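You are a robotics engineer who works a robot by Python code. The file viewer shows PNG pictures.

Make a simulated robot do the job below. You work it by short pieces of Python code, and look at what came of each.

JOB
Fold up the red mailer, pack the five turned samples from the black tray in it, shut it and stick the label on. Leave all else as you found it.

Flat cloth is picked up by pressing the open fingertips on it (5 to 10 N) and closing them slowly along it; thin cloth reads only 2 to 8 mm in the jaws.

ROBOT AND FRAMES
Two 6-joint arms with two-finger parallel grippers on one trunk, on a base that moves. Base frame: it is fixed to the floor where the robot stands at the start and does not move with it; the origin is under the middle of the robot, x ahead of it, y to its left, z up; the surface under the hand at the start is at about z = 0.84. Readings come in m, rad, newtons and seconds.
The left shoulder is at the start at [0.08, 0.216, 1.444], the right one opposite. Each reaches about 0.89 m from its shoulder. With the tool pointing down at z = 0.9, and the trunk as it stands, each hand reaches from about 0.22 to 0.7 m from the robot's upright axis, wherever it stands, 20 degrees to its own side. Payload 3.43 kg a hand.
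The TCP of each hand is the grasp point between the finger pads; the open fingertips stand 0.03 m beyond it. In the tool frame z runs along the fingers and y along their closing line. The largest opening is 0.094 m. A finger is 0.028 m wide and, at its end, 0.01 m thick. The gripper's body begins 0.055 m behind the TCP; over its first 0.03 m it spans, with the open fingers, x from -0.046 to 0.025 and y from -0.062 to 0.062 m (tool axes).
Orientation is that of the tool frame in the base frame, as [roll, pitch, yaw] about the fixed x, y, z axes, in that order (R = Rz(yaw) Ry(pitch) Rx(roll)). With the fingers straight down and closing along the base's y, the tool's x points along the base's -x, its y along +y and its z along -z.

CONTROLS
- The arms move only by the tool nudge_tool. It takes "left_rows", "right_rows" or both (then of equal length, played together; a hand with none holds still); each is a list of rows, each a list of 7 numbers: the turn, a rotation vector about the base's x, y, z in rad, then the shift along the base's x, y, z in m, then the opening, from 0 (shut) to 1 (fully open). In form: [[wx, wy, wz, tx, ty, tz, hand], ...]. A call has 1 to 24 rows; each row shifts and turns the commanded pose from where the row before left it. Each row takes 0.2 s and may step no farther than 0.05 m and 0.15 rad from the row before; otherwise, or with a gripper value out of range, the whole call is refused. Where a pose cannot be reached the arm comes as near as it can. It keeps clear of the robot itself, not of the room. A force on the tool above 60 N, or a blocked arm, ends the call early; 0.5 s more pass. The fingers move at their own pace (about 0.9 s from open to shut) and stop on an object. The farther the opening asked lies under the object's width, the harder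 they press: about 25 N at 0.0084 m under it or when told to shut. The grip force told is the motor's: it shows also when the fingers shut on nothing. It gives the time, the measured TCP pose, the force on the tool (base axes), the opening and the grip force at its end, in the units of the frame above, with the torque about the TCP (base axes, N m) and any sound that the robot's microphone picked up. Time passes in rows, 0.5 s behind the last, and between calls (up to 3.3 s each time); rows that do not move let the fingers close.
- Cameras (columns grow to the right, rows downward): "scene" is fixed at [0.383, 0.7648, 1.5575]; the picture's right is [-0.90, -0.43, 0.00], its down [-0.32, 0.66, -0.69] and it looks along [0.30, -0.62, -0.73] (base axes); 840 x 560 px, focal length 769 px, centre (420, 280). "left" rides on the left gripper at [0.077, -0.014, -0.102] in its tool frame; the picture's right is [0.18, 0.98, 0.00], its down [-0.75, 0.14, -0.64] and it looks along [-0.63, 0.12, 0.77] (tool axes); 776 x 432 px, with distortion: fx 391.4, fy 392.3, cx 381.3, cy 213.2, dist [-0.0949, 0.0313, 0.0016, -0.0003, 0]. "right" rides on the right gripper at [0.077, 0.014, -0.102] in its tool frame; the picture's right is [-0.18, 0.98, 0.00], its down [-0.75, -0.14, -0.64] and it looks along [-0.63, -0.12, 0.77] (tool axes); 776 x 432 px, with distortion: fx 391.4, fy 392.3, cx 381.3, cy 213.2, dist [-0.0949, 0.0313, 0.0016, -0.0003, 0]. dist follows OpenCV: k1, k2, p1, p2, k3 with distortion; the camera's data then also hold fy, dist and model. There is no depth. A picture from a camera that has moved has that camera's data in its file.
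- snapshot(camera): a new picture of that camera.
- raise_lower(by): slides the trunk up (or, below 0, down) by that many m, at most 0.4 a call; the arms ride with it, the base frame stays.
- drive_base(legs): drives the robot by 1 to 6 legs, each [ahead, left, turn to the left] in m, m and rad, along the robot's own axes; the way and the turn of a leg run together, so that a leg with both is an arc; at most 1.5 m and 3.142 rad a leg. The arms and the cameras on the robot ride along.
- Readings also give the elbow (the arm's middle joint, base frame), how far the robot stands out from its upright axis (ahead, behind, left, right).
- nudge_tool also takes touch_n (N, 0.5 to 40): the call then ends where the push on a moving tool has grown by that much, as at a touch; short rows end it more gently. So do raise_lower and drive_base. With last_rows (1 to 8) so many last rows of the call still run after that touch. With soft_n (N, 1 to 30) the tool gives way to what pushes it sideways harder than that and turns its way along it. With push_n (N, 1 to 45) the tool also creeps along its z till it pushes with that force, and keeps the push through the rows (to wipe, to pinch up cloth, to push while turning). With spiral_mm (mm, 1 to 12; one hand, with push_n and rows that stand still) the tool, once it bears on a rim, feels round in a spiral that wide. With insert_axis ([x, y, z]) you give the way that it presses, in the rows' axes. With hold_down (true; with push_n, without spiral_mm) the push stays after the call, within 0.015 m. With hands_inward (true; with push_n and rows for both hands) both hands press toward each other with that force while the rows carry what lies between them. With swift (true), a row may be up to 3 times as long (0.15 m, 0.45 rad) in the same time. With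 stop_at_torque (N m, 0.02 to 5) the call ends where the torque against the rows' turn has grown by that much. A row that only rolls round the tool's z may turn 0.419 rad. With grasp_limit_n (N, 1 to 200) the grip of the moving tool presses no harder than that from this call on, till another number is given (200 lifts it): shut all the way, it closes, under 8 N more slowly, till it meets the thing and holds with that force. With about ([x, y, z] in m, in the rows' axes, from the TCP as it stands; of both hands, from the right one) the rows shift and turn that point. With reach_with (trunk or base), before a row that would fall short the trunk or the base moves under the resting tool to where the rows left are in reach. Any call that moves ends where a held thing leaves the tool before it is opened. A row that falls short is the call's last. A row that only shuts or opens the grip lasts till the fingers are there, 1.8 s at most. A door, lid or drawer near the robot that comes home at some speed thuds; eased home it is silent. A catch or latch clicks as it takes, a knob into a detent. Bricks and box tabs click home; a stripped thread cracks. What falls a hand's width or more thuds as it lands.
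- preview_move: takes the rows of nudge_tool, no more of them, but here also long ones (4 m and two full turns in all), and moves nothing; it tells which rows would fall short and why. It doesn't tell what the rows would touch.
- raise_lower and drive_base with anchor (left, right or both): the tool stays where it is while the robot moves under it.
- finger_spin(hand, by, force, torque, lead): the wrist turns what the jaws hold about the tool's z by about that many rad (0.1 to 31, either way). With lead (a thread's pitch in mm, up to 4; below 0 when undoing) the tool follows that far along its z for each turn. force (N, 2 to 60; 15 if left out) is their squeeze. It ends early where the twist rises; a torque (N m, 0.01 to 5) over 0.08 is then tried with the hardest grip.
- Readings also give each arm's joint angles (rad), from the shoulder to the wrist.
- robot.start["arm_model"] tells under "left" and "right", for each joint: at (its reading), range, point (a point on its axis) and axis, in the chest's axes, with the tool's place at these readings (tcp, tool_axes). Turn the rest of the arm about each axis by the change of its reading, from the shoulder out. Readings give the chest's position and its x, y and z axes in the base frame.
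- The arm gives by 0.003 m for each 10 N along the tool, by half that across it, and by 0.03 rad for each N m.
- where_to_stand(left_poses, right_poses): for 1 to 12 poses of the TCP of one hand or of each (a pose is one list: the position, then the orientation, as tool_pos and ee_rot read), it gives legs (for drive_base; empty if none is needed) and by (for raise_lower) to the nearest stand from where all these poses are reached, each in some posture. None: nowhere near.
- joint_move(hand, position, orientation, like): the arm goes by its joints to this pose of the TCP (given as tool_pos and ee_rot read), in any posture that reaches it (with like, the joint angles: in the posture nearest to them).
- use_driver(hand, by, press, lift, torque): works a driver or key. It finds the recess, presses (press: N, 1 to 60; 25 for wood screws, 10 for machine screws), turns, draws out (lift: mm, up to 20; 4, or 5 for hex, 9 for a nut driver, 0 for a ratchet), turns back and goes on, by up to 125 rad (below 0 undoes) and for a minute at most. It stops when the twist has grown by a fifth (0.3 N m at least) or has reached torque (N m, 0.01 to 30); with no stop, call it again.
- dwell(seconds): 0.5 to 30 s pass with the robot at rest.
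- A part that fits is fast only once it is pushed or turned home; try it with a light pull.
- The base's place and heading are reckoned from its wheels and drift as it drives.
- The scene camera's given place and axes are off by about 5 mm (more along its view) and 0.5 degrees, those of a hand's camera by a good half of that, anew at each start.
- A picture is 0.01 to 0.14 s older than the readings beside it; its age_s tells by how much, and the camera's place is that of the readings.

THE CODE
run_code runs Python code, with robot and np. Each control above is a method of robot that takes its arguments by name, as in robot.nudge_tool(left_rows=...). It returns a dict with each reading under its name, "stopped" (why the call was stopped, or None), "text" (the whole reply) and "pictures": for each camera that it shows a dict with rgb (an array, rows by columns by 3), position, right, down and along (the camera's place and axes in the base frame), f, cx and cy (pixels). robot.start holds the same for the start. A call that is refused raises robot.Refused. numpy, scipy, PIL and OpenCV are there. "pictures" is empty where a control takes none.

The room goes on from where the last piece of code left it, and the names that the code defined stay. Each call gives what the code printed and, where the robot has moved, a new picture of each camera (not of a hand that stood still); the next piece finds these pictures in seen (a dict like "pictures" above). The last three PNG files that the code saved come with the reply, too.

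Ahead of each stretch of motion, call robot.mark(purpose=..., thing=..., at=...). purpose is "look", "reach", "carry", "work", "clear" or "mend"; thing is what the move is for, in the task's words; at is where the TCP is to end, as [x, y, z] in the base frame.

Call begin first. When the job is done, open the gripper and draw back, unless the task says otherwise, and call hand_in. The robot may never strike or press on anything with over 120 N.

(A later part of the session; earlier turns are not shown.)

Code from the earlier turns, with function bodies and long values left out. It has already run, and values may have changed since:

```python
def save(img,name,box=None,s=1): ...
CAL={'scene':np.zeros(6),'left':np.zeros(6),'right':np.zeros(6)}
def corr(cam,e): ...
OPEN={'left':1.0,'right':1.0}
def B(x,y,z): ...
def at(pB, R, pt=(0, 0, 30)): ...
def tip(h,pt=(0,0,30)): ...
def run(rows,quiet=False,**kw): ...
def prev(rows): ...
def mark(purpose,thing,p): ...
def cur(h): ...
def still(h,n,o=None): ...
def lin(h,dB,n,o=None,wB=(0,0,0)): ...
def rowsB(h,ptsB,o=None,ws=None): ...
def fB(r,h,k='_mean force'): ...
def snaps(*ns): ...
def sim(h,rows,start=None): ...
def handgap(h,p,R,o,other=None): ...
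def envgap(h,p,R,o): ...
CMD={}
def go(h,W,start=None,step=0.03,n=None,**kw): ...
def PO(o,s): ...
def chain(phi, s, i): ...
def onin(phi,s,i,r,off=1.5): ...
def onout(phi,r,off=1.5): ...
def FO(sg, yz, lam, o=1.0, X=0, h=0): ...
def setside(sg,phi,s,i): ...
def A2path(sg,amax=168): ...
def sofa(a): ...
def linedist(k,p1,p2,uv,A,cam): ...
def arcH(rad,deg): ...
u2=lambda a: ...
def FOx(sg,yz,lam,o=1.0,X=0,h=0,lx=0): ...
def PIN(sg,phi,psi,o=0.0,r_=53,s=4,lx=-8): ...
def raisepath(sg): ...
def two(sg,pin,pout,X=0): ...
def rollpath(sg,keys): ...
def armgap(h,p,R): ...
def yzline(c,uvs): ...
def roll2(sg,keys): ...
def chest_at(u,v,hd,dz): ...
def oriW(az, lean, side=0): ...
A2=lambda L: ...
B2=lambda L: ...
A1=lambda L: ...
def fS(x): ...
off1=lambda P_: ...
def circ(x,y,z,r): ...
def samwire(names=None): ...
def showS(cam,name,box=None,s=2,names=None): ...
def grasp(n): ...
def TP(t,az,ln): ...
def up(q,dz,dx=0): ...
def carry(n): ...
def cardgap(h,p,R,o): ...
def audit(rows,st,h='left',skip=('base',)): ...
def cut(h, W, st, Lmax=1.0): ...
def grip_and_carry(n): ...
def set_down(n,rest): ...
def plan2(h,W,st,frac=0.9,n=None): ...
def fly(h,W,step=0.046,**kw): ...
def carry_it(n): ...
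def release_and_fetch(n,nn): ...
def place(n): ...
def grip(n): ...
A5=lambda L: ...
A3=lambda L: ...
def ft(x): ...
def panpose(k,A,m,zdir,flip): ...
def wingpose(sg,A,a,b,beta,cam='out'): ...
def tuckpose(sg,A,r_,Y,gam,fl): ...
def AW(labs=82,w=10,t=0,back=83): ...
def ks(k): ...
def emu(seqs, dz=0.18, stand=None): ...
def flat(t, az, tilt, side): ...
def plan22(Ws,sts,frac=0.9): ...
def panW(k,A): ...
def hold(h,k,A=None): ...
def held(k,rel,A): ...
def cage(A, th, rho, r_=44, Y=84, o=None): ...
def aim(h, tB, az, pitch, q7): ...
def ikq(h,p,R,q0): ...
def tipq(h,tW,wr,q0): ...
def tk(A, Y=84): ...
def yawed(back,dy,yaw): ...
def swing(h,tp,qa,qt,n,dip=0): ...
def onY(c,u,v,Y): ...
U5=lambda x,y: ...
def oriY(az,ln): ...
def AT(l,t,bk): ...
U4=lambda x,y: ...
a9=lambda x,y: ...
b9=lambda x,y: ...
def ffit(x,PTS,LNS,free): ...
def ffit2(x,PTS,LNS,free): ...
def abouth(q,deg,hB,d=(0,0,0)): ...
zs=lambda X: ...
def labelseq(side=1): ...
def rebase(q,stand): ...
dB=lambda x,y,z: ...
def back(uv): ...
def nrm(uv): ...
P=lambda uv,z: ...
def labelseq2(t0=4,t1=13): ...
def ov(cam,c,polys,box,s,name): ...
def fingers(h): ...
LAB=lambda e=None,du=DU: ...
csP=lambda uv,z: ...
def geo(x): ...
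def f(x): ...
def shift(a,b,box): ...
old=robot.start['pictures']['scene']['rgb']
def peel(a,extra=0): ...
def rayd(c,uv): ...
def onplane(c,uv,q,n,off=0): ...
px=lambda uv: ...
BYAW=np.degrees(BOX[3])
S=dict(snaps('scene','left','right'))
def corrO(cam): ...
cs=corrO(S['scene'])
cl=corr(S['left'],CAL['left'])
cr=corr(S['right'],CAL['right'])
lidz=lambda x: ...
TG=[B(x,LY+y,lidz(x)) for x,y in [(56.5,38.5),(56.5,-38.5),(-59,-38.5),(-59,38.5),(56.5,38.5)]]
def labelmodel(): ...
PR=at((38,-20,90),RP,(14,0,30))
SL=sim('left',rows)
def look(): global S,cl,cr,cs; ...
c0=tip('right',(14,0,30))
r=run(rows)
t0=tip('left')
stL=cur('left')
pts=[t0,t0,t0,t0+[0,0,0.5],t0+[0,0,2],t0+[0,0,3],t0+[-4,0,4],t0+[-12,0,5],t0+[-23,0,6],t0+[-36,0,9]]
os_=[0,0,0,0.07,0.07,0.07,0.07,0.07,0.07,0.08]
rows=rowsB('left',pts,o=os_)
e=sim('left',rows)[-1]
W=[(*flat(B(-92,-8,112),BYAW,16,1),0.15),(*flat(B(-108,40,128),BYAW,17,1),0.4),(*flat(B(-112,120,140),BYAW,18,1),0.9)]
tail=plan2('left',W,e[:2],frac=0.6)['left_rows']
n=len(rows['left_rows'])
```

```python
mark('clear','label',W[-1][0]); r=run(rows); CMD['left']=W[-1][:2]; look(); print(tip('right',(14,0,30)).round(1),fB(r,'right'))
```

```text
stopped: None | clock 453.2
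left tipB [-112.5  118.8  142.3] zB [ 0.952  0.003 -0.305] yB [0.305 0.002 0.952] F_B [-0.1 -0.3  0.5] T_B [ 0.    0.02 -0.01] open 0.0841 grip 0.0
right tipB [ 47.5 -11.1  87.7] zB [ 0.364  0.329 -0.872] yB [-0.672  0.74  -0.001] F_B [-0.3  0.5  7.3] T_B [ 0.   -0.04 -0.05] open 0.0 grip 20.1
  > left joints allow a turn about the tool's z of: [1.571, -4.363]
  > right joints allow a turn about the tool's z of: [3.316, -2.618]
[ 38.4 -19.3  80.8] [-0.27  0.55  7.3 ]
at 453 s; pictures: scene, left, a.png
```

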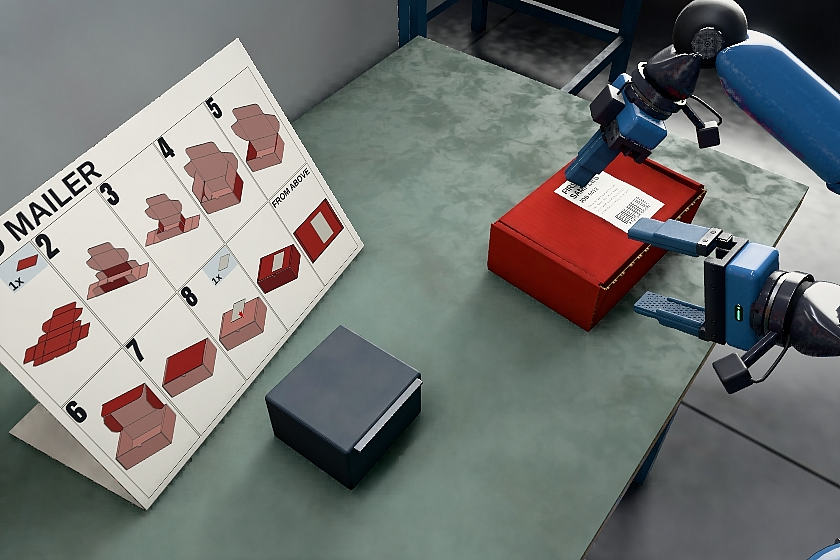

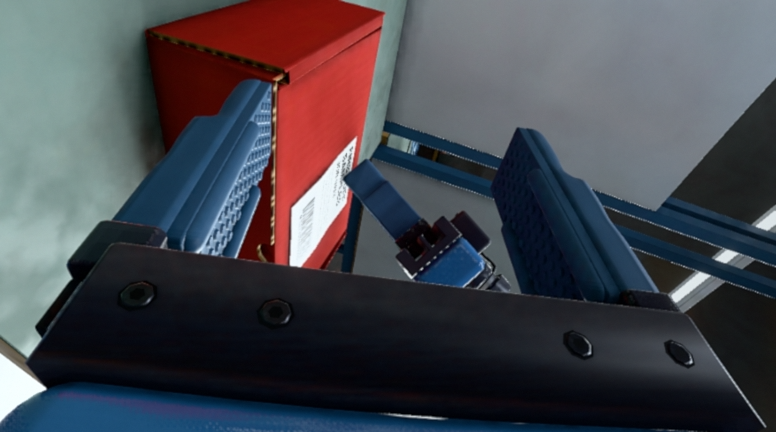

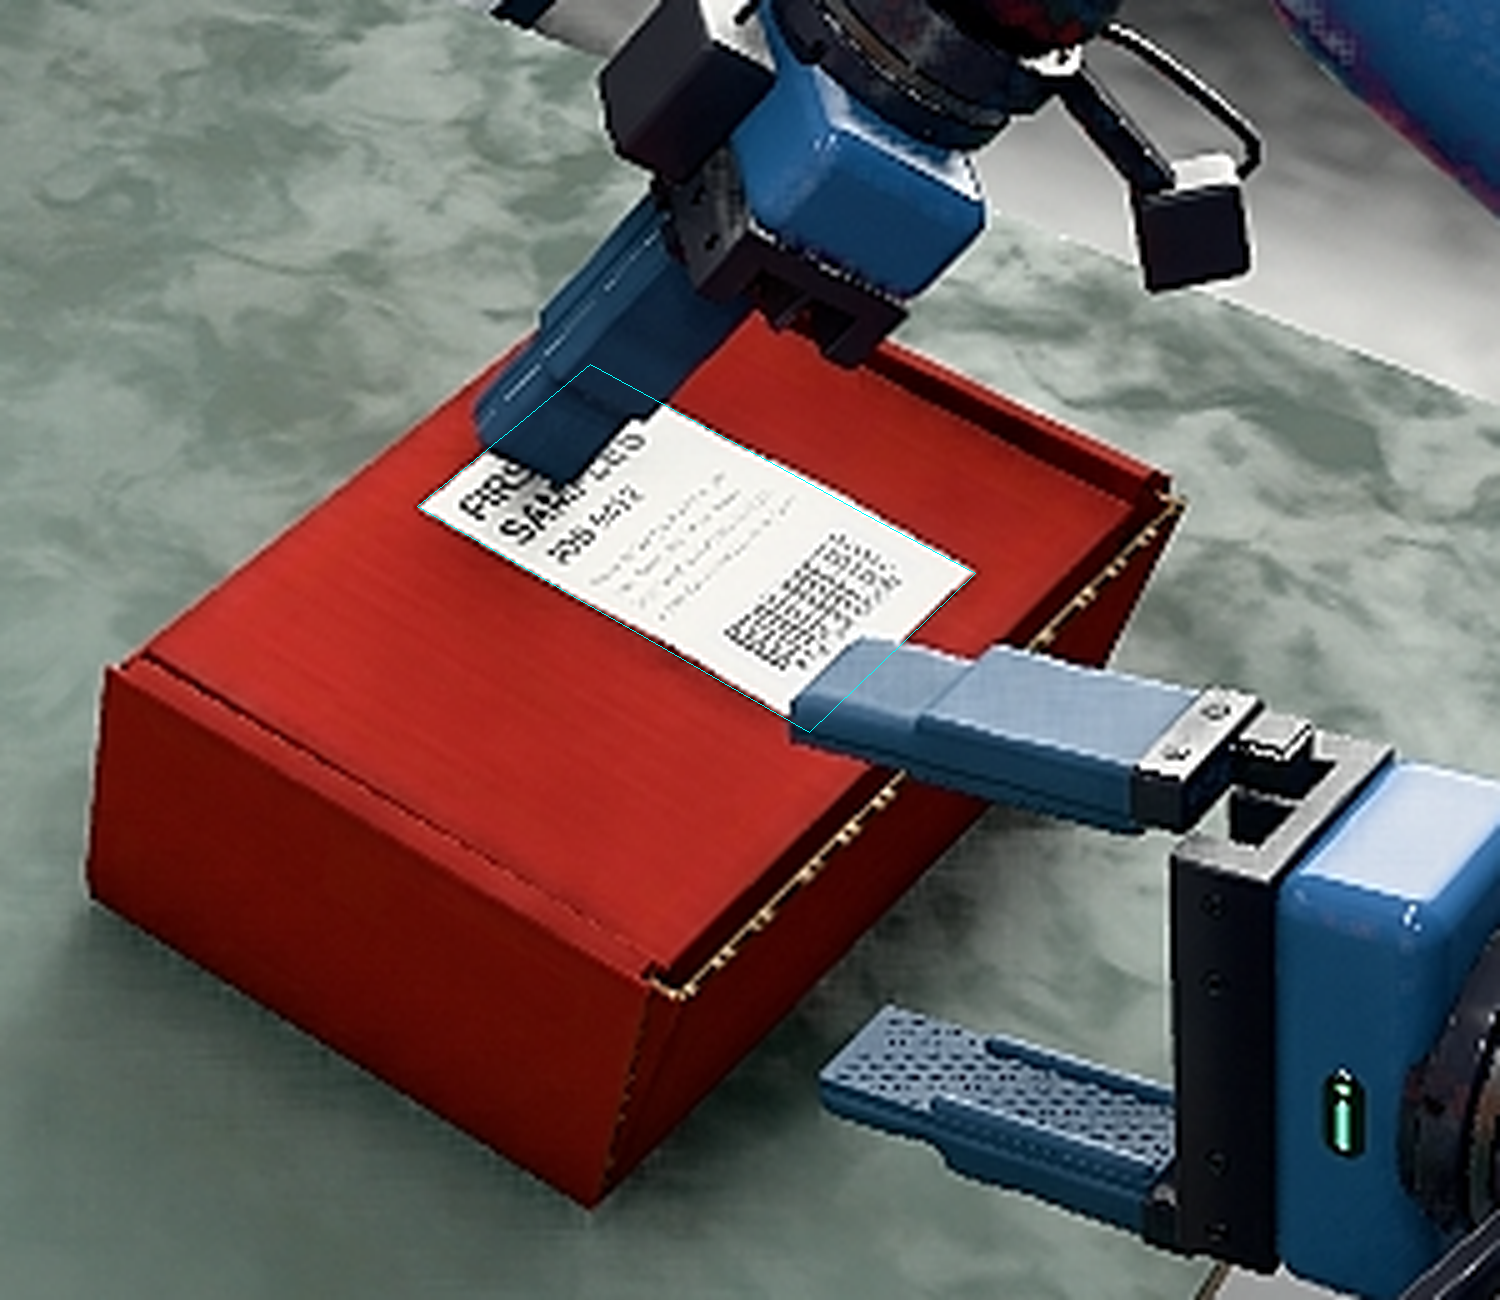

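```python
def hop(x0,z0,x1,zc,deep):   # commanded coordinates; zc: height of touch
    return [(x0,0,z0),(x0,0,zc+1.2-3),(x0-3,0,zc+5),(x0-13,0,zc+9),((x1+9),0,zc+8),(x1+1,0,zc+2),(x1,0,zc-3.5),(x1,0,zc-deep+1.5),(x1,0,zc-deep)]
pts=[(37,0,74.6),(37,0,72.2),(37,0,72.2),(37,0,72.2)]+hop(37,72.2,-2.5,79.5,8.6)[1:]
pts+=[pts[-1]]*3
rows=rowsB('right',pts,o=0.0); prev(rows); print(min(handgap('right',*q) for q in sim('right',rows)))
mark('work','label',sim('right',rows)[-1][0]+[0,0,0.005]); r=run(rows); look(); print(tip('right',(14,0,30)).round(1),fB(r,'right'))
```

```text
preview: every row is in reach
107.1
stopped: None | clock 456.1
left tipB [-112.6  119.2  141.9] zB [ 0.953  0.003 -0.304] yB [0.304 0.    0.953] F_B [-0.9 -0.3 -0.1] T_B [-0.01  0.03  0.  ] open 0.0841 grip 0.1
right tipB [  6.6 -11.3  85.7] zB [ 0.366  0.33  -0.87 ] yB [-0.673  0.74  -0.003] F_B [-0.8 -1.9  9.4] T_B [-0.09  0.05 -0.01] open 0.0 grip 20.2
  > left_mean force: [-0.16, 0.22, 0.01]
  > right_mean force: [-2.09, -1.32, 10.37]
  > right joints allow a turn about the tool's z of: [3.316, -2.618]
[ -2.4 -19.5  78.8] [-1.63 -1.86 10.37]
at 456 s; pictures: scene, right, a.png
```

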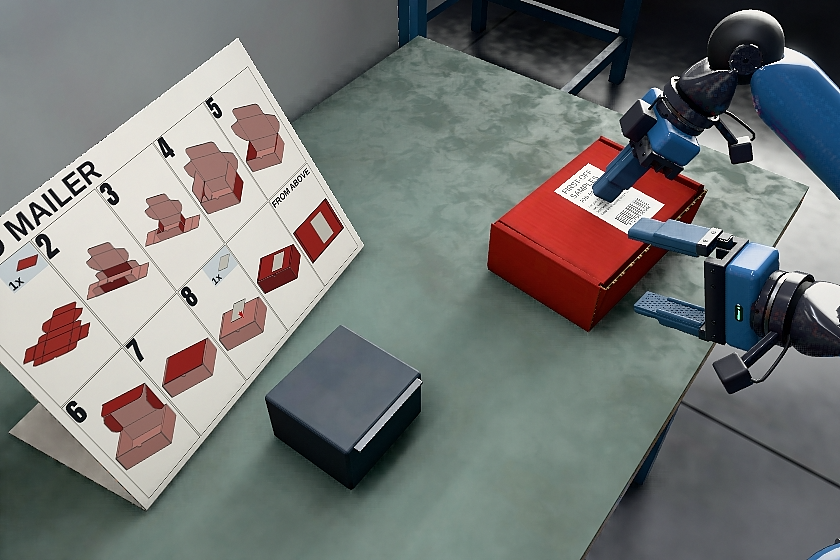

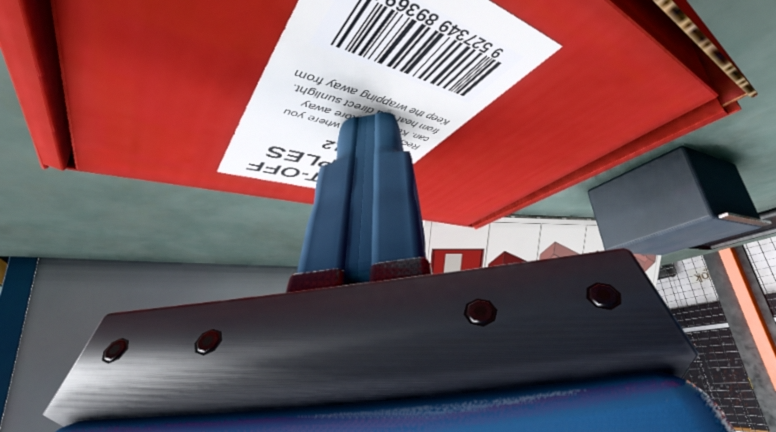

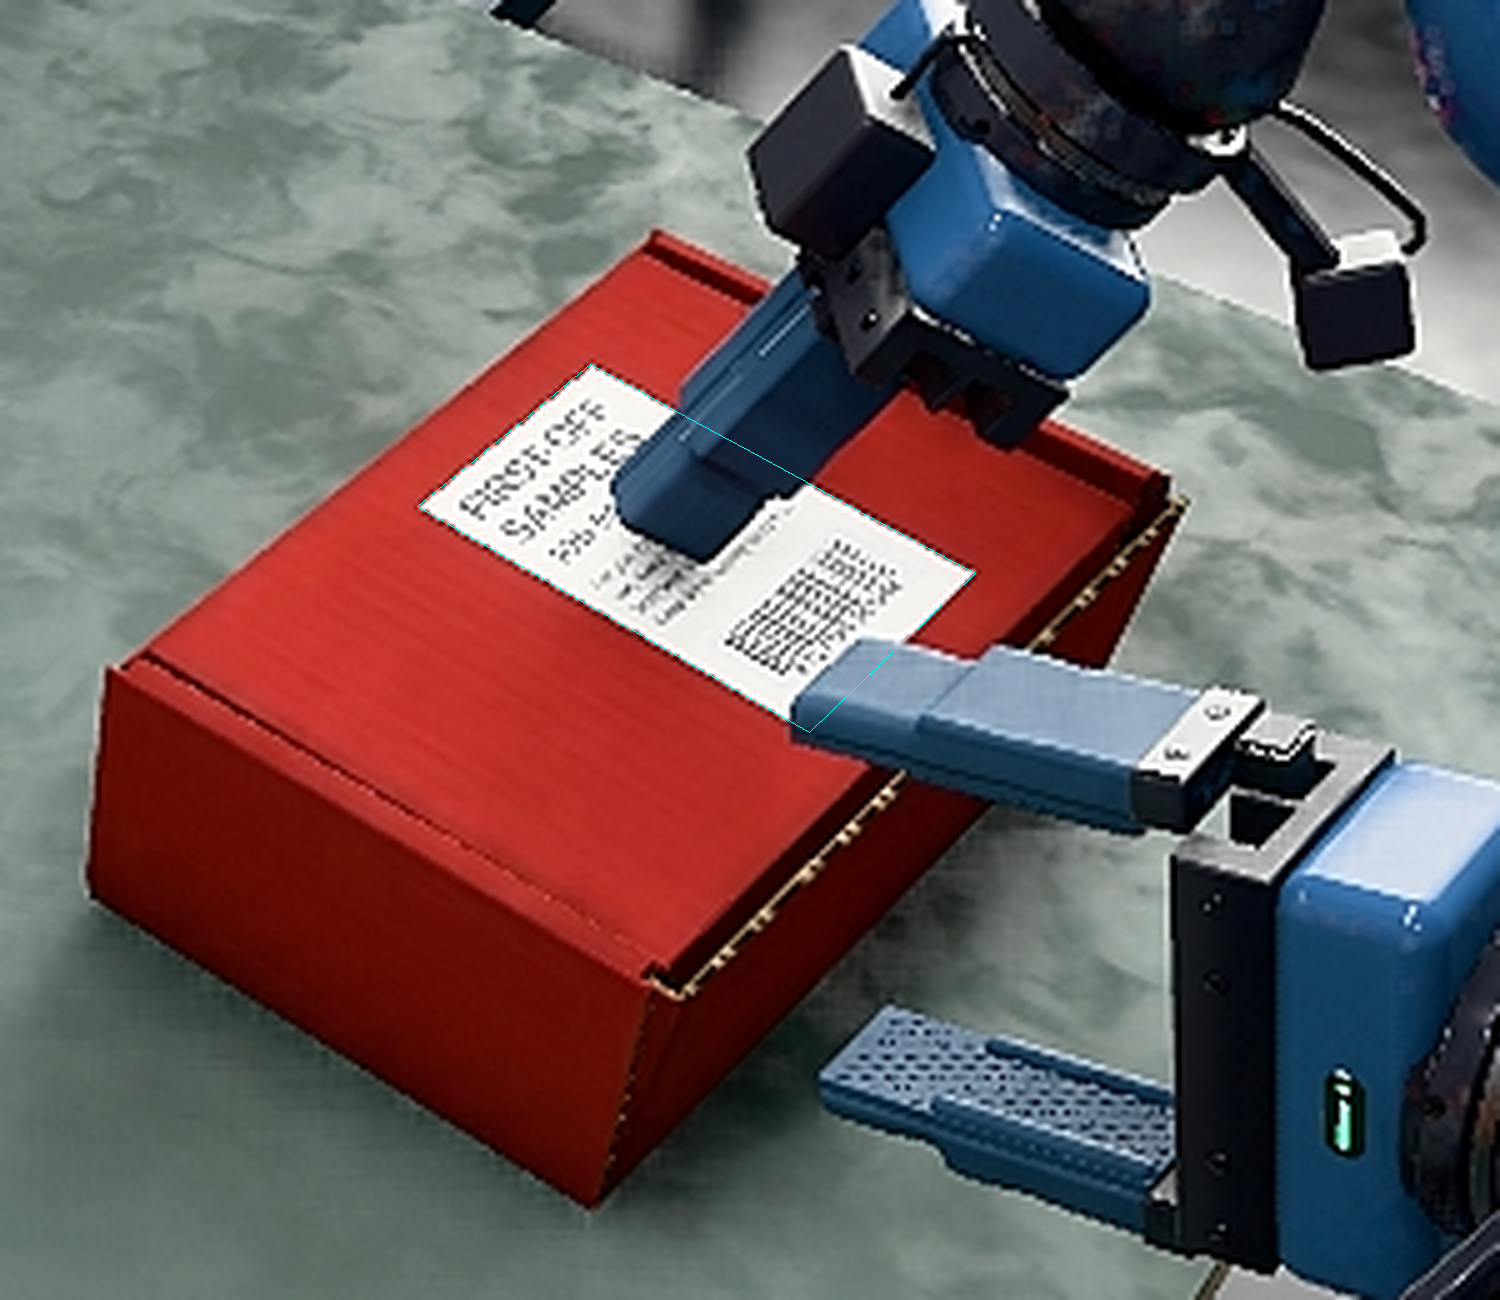

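```python
pts=hop(-2.5,79.5-8.6,-41.5,78.0,9.0); pts+=[pts[-1]]*3
rows=rowsB('right',pts,o=0.0); prev(rows); print(min(handgap('right',*q) for q in sim('right',rows)))
mark('work','label',sim('right',rows)[-1][0]); r=run(rows); look(); print(tip('right',(14,0,30)).round(1),fB(r,'right'))
save(S['left']['rgb'],'b.png',box=(130,0,430,290),s=4)
```

```text
preview: every row is in reach
93.1
stopped: None | clock 458.4
left tipB [-112.4  119.6  141.8] zB [ 0.952  0.003 -0.305] yB [0.305 0.001 0.952] F_B [-1.1 -0.4  0.1] T_B [ 0.   -0.01  0.02] open 0.0841 grip 0.1
right tipB [-31.5 -11.9  84.4] zB [ 0.372  0.333 -0.866] yB [-0.673  0.74  -0.005] F_B [ 3.   1.1 13.7] T_B [ 0.02 -0.11  0.01] open 0.0 grip 19.6
  > left_mean force: [-0.06, 0.09, -0.06]
  > right_mean force: [2.49, -0.13, 13.84]
  > right joints allow a turn about the tool's z of: [3.316, -2.618]
[-40.5 -20.1  77.4] [ 2.42  0.58 13.84]
at 458 s; pictures: scene, right, a.png, b.png
```

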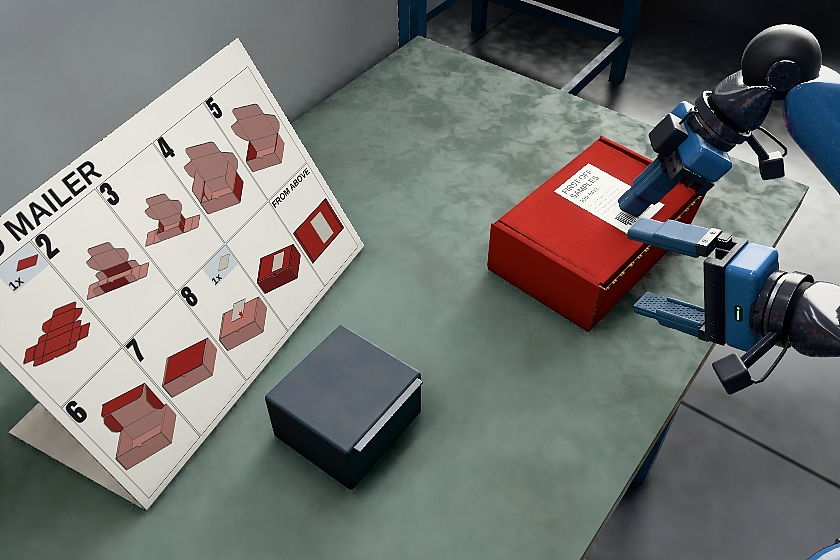

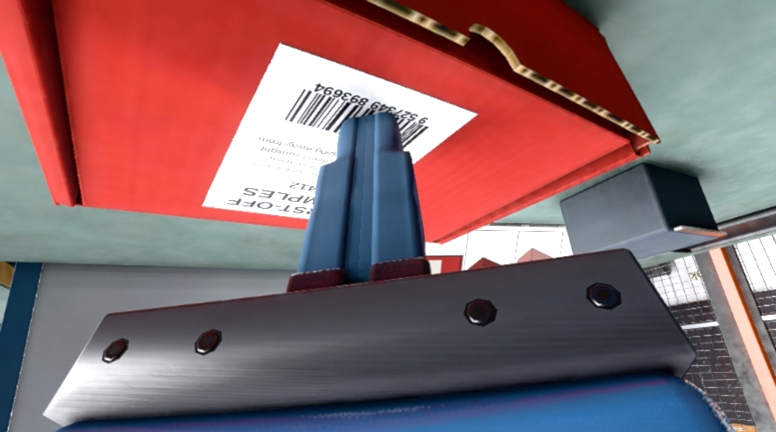

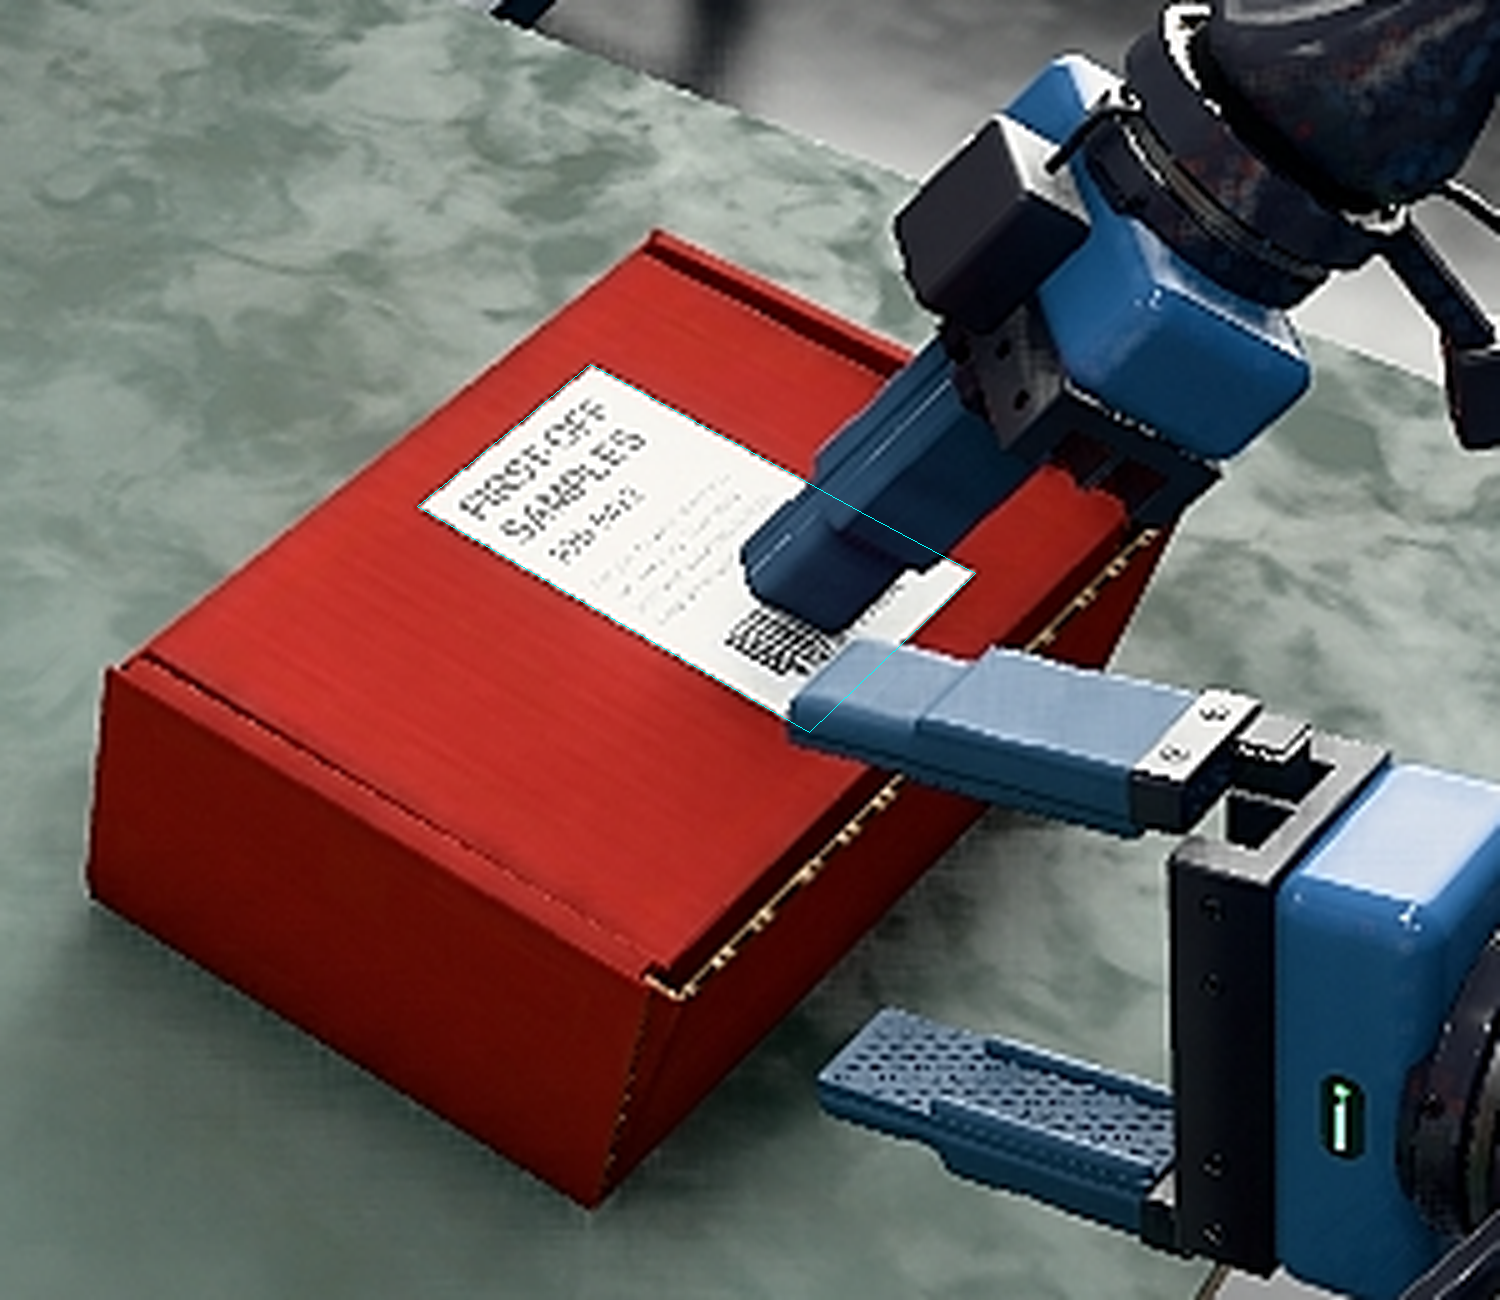

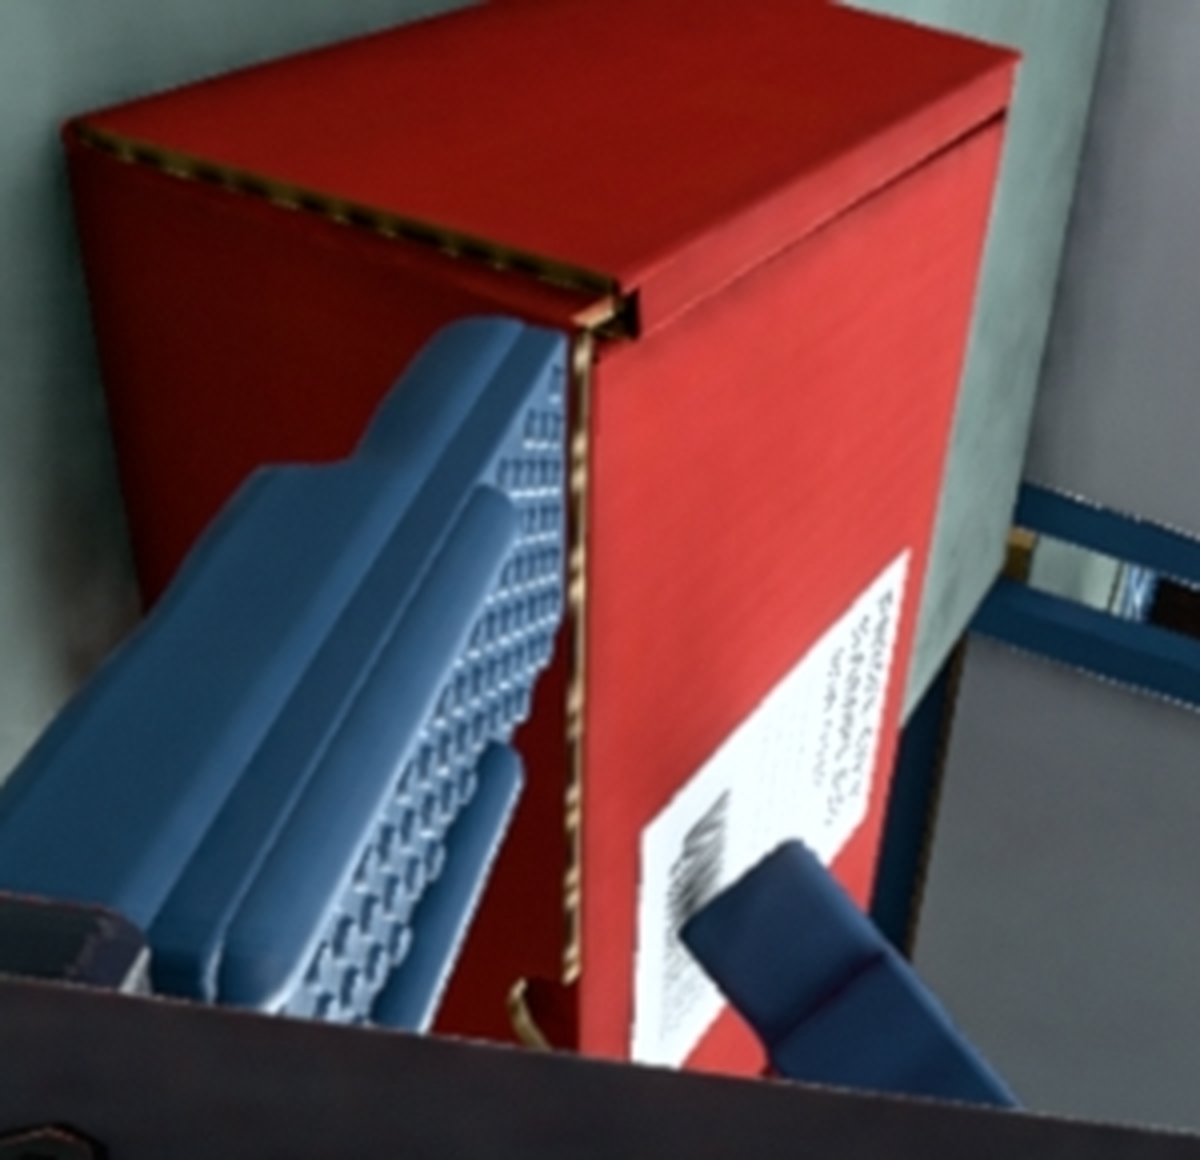

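```python
st=cur('left'); RL=st[1]; PT=(0,-42,29.5); print(tip('left',PT))
W=[(*at((-112,85,80),RL,PT),0.9),(*at((-100,60,71),RL,PT),0.9),(*at((-90,57,70),RL,PT),0.9)]
rows=plan2('left',W,st,frac=0.5); audit(rows,st); print(handgap('left',*at((-77,57,70),RL,PT),0.9)); prev(rows)
mark('reach','front wall of the red mailer',W[-1][0]); r=run(rows,quiet=True); c0=tip('left',PT); print(r['stopped'],c0.round(1))
if not r['stopped'] and c0[0]<-86.5:
    rows=lin('left',(-76.0-c0[0],0,70.5-c0[2]),5,0.9); rows['left_rows']+=still('left',3,0.9)['left_rows']
    mark('work','front wall of the red mailer',at((-78,57,70),RL,PT)[0]); r=run(rows,touch_n=6); print(tip('left',PT).round(1),fB(r,'left'),fB(r,'right'))
look(); save(S['right']['rgb'],'b.png',box=(340,0,720,220),s=4)
```

```text
[-125.7151  119.5707  101.9152]
5 rows; step 0.021 turn 0.000 D 0.364..0.418 q6 1.00 q7 1.35 disp 224 card 349 arm 338 hand 33.6 {'finger-1/front': 5.4}
30.3
preview: every row is in reach
None [-88.4  56.9  70.4]
stopped: None | clock 461.5
left tipB [-65.6  57.  110.9] zB [ 0.952  0.002 -0.308] yB [0.308 0.002 0.952] F_B [-4.4 -0.3  1.6] T_B [-0.04  0.19  0.05] open 0.084 grip 0.1
right tipB [-31.6 -11.9  84.2] zB [ 0.373  0.333 -0.866] yB [-0.673  0.74  -0.005] F_B [ 3.1  1.  12.2] T_B [ 0.04 -0.12 -0.02] open 0.0 grip 20.2
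  > left_mean force: [-3.84, 0.8, 1.44]
  > right_mean force: [3.48, -0.12, 12.38]
  > left joints allow a turn about the tool's z of: [1.745, -4.189]
[-79.   56.9  71. ] [-3.91 -0.32  1.44] [ 3.37  0.87 12.38]
at 462 s; pictures: scene, left, a.png, b.png
```

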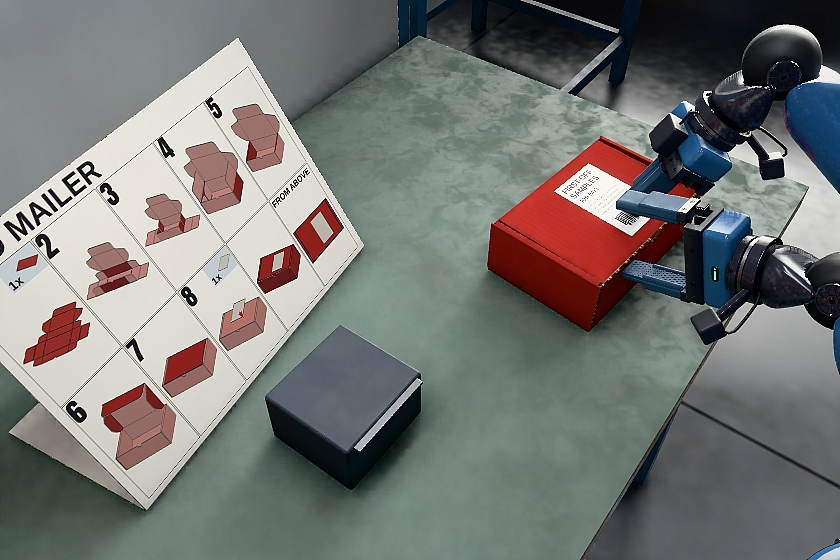

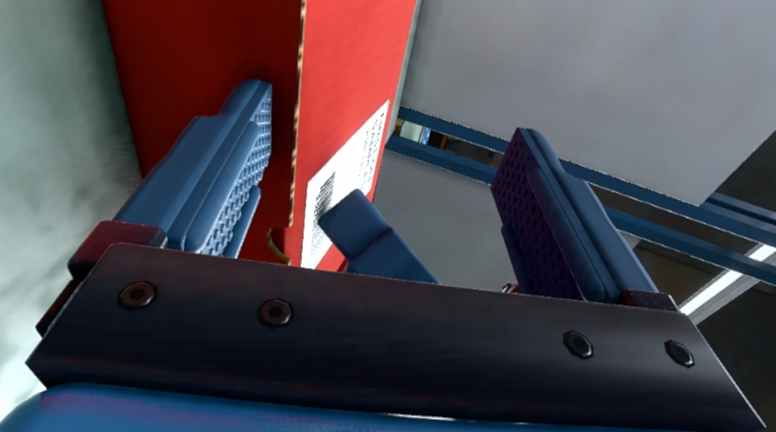

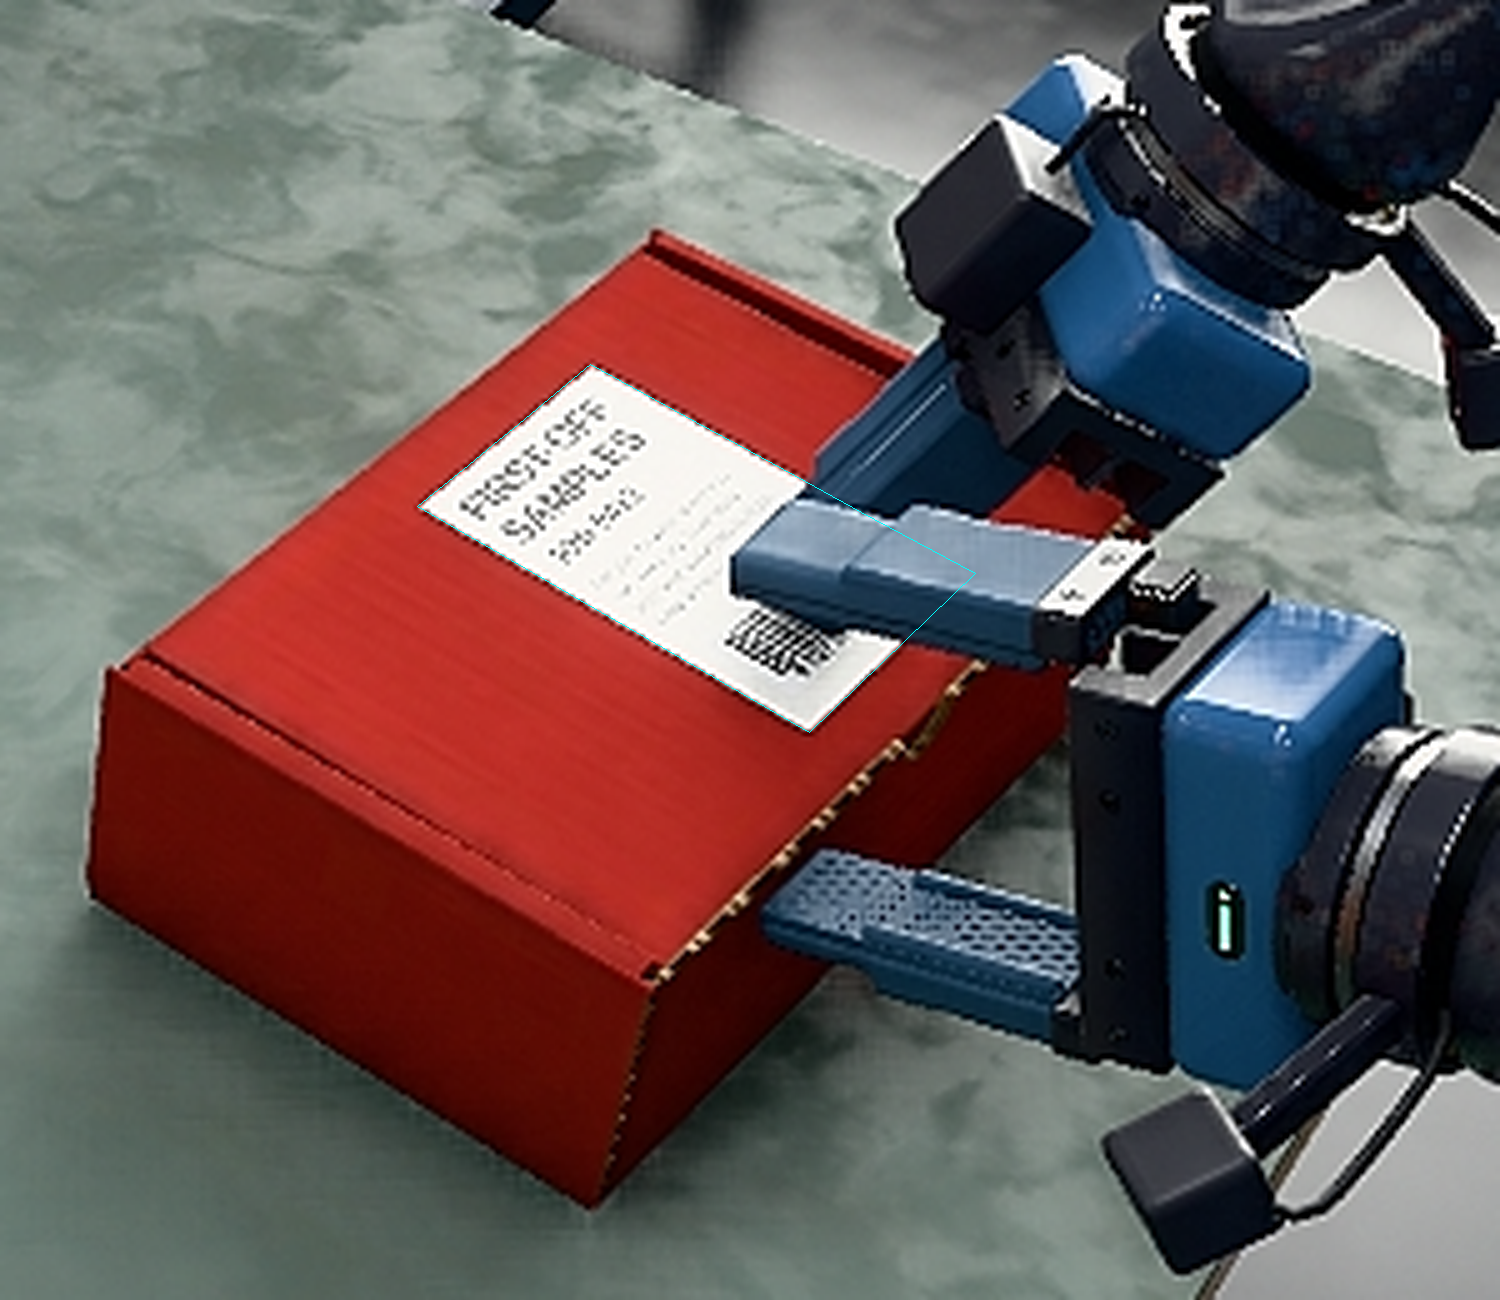

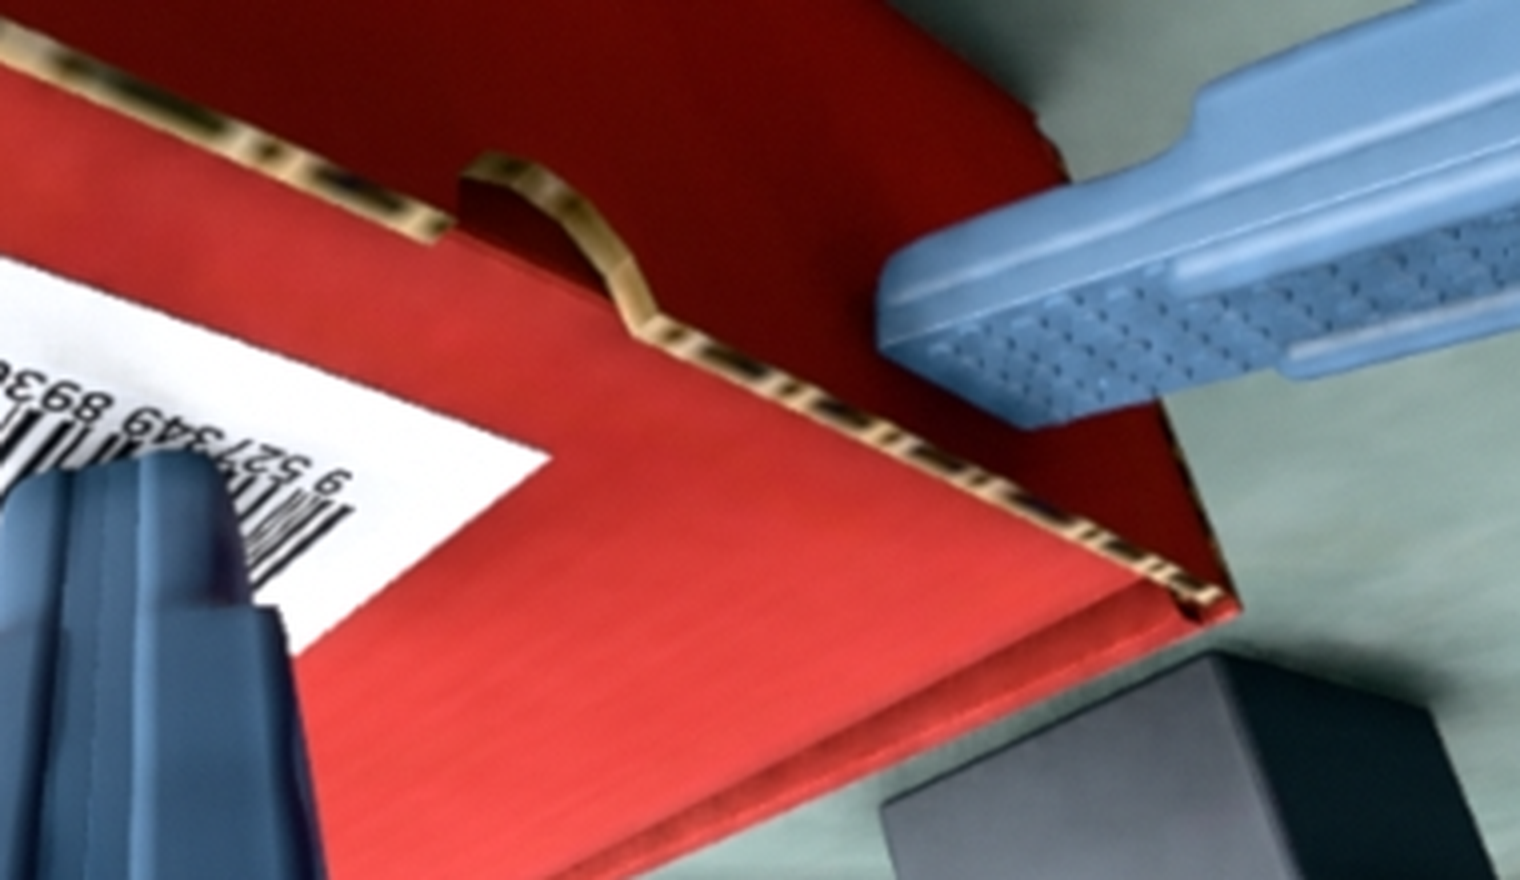

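```python
stL=cur('left'); stR=cur('right'); stR=(stR[0]-[0,0,0.006],stR[1])
WL=[(stL[0]+dB(-18,0,2),stL[1],0.9),(*flat(B(-100,85,150),BYAW,17,1),1.0),(*flat(B(-85,190,215),BYAW,15,1),1.0)]
WR=[(stR[0]+[0,0,0.022],stR[1],0.0),(*at((-42,-40,150),oriY(42,33),(14,0,30)),0.45),(*at((-45,-110,225),oriY(42,42),(14,0,30)),1.0)]
rows=plan22({'left':WL,'right':WR},{'left':stL,'right':stR},frac=0.55)
audit({'left_rows':rows['left_rows']},stL); audit({'right_rows':rows['right_rows']},stR,'right'); prev(rows)
print([handgap('left',*l,other=q) for l,q in zip(sim('left',rows,stL),sim('right',rows,stR))])
```

```text
9 rows; step 0.027 turn 0.008 D 0.340..0.419 q6 1.16 q7 1.59 disp 164 card 348 arm 314 hand 29.2 {'finger-1/front': 3.7, 'finger-1/lid': 14.1, 'finger-1/tuck': 13.8}
9 rows; step 0.026 turn 0.040 D 0.438..0.509 q6 1.99 q7 0.32 disp 331 card 334 arm 431 hand 30.2 {'finger+1/lid': 3.5, 'finger-1/lid': 3.3}
preview: every row is in reach
[29.3, 40.7, 63.6, 95.3, 123.4, 153.9, 185.4, 207.9, 218.4]
at 462 s; pictures: scene
```

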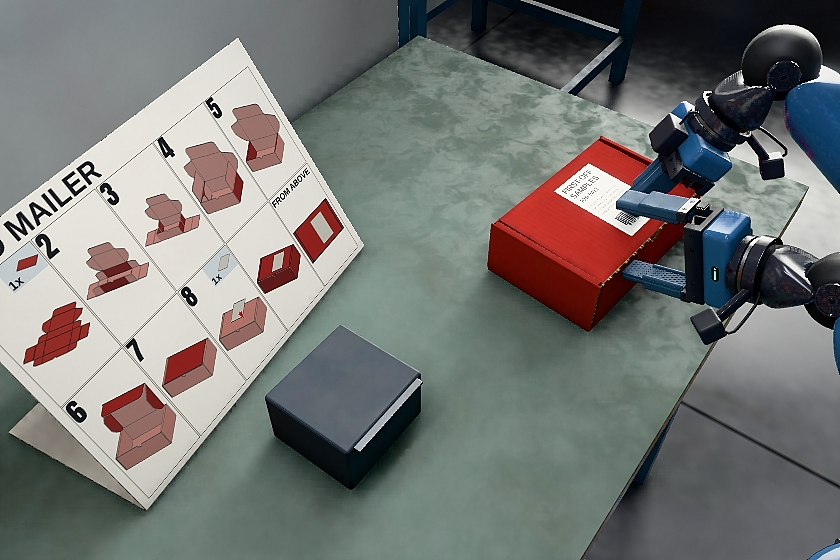

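```python
WR[-1]=(*at((-40,-110,220),oriY(42,45),(14,0,30)),1.0)
rows=plan22({'left':WL,'right':WR},{'left':stL,'right':stR},frac=0.55)
rows['right_rows']=[[0,0,0,0,0,0,0.0]]+rows['right_rows']; rows['left_rows']+=[[0,0,0,0,0,0,1.0]]; prev(rows)
mark('clear','red mailer',WR[-1][0]); r=run(rows); look()
save(S['scene']['rgb'],'b.png',box=(470,110,730,350),s=5)
for nm,bx in [('disp far corner',(325,318,360,342)),('card',(130,330,230,430))]: print(nm,shift(old,S['scene']['rgb'],bx))
```

```text
preview: every row is in reach
stopped: None | clock 464.0
left tipB [-85.4 189.  214.5] zB [ 0.967  0.003 -0.257] yB [0.257 0.004 0.967] F_B [-1.1 -0.   0.3] T_B [0.02 0.03 0.01] open 0.0923 grip 0.0
right tipB [ -32.7 -102.2  230.9] zB [ 0.518  0.464 -0.718] yB [-0.665  0.747  0.003] F_B [-0.6 -0.7 -0.2] T_B [ 0.02 -0.    0.01] open 0.094 grip 0.0
  > left joints allow a turn about the tool's z of: [1.396, -4.538]
  > right joints allow a turn about the tool's z of: [3.316, -2.618]
disp far corner [-0.03  0.03]
card [-0.01 -0.  ]
at 464 s; pictures: scene, right, left, a.png, b.png
```

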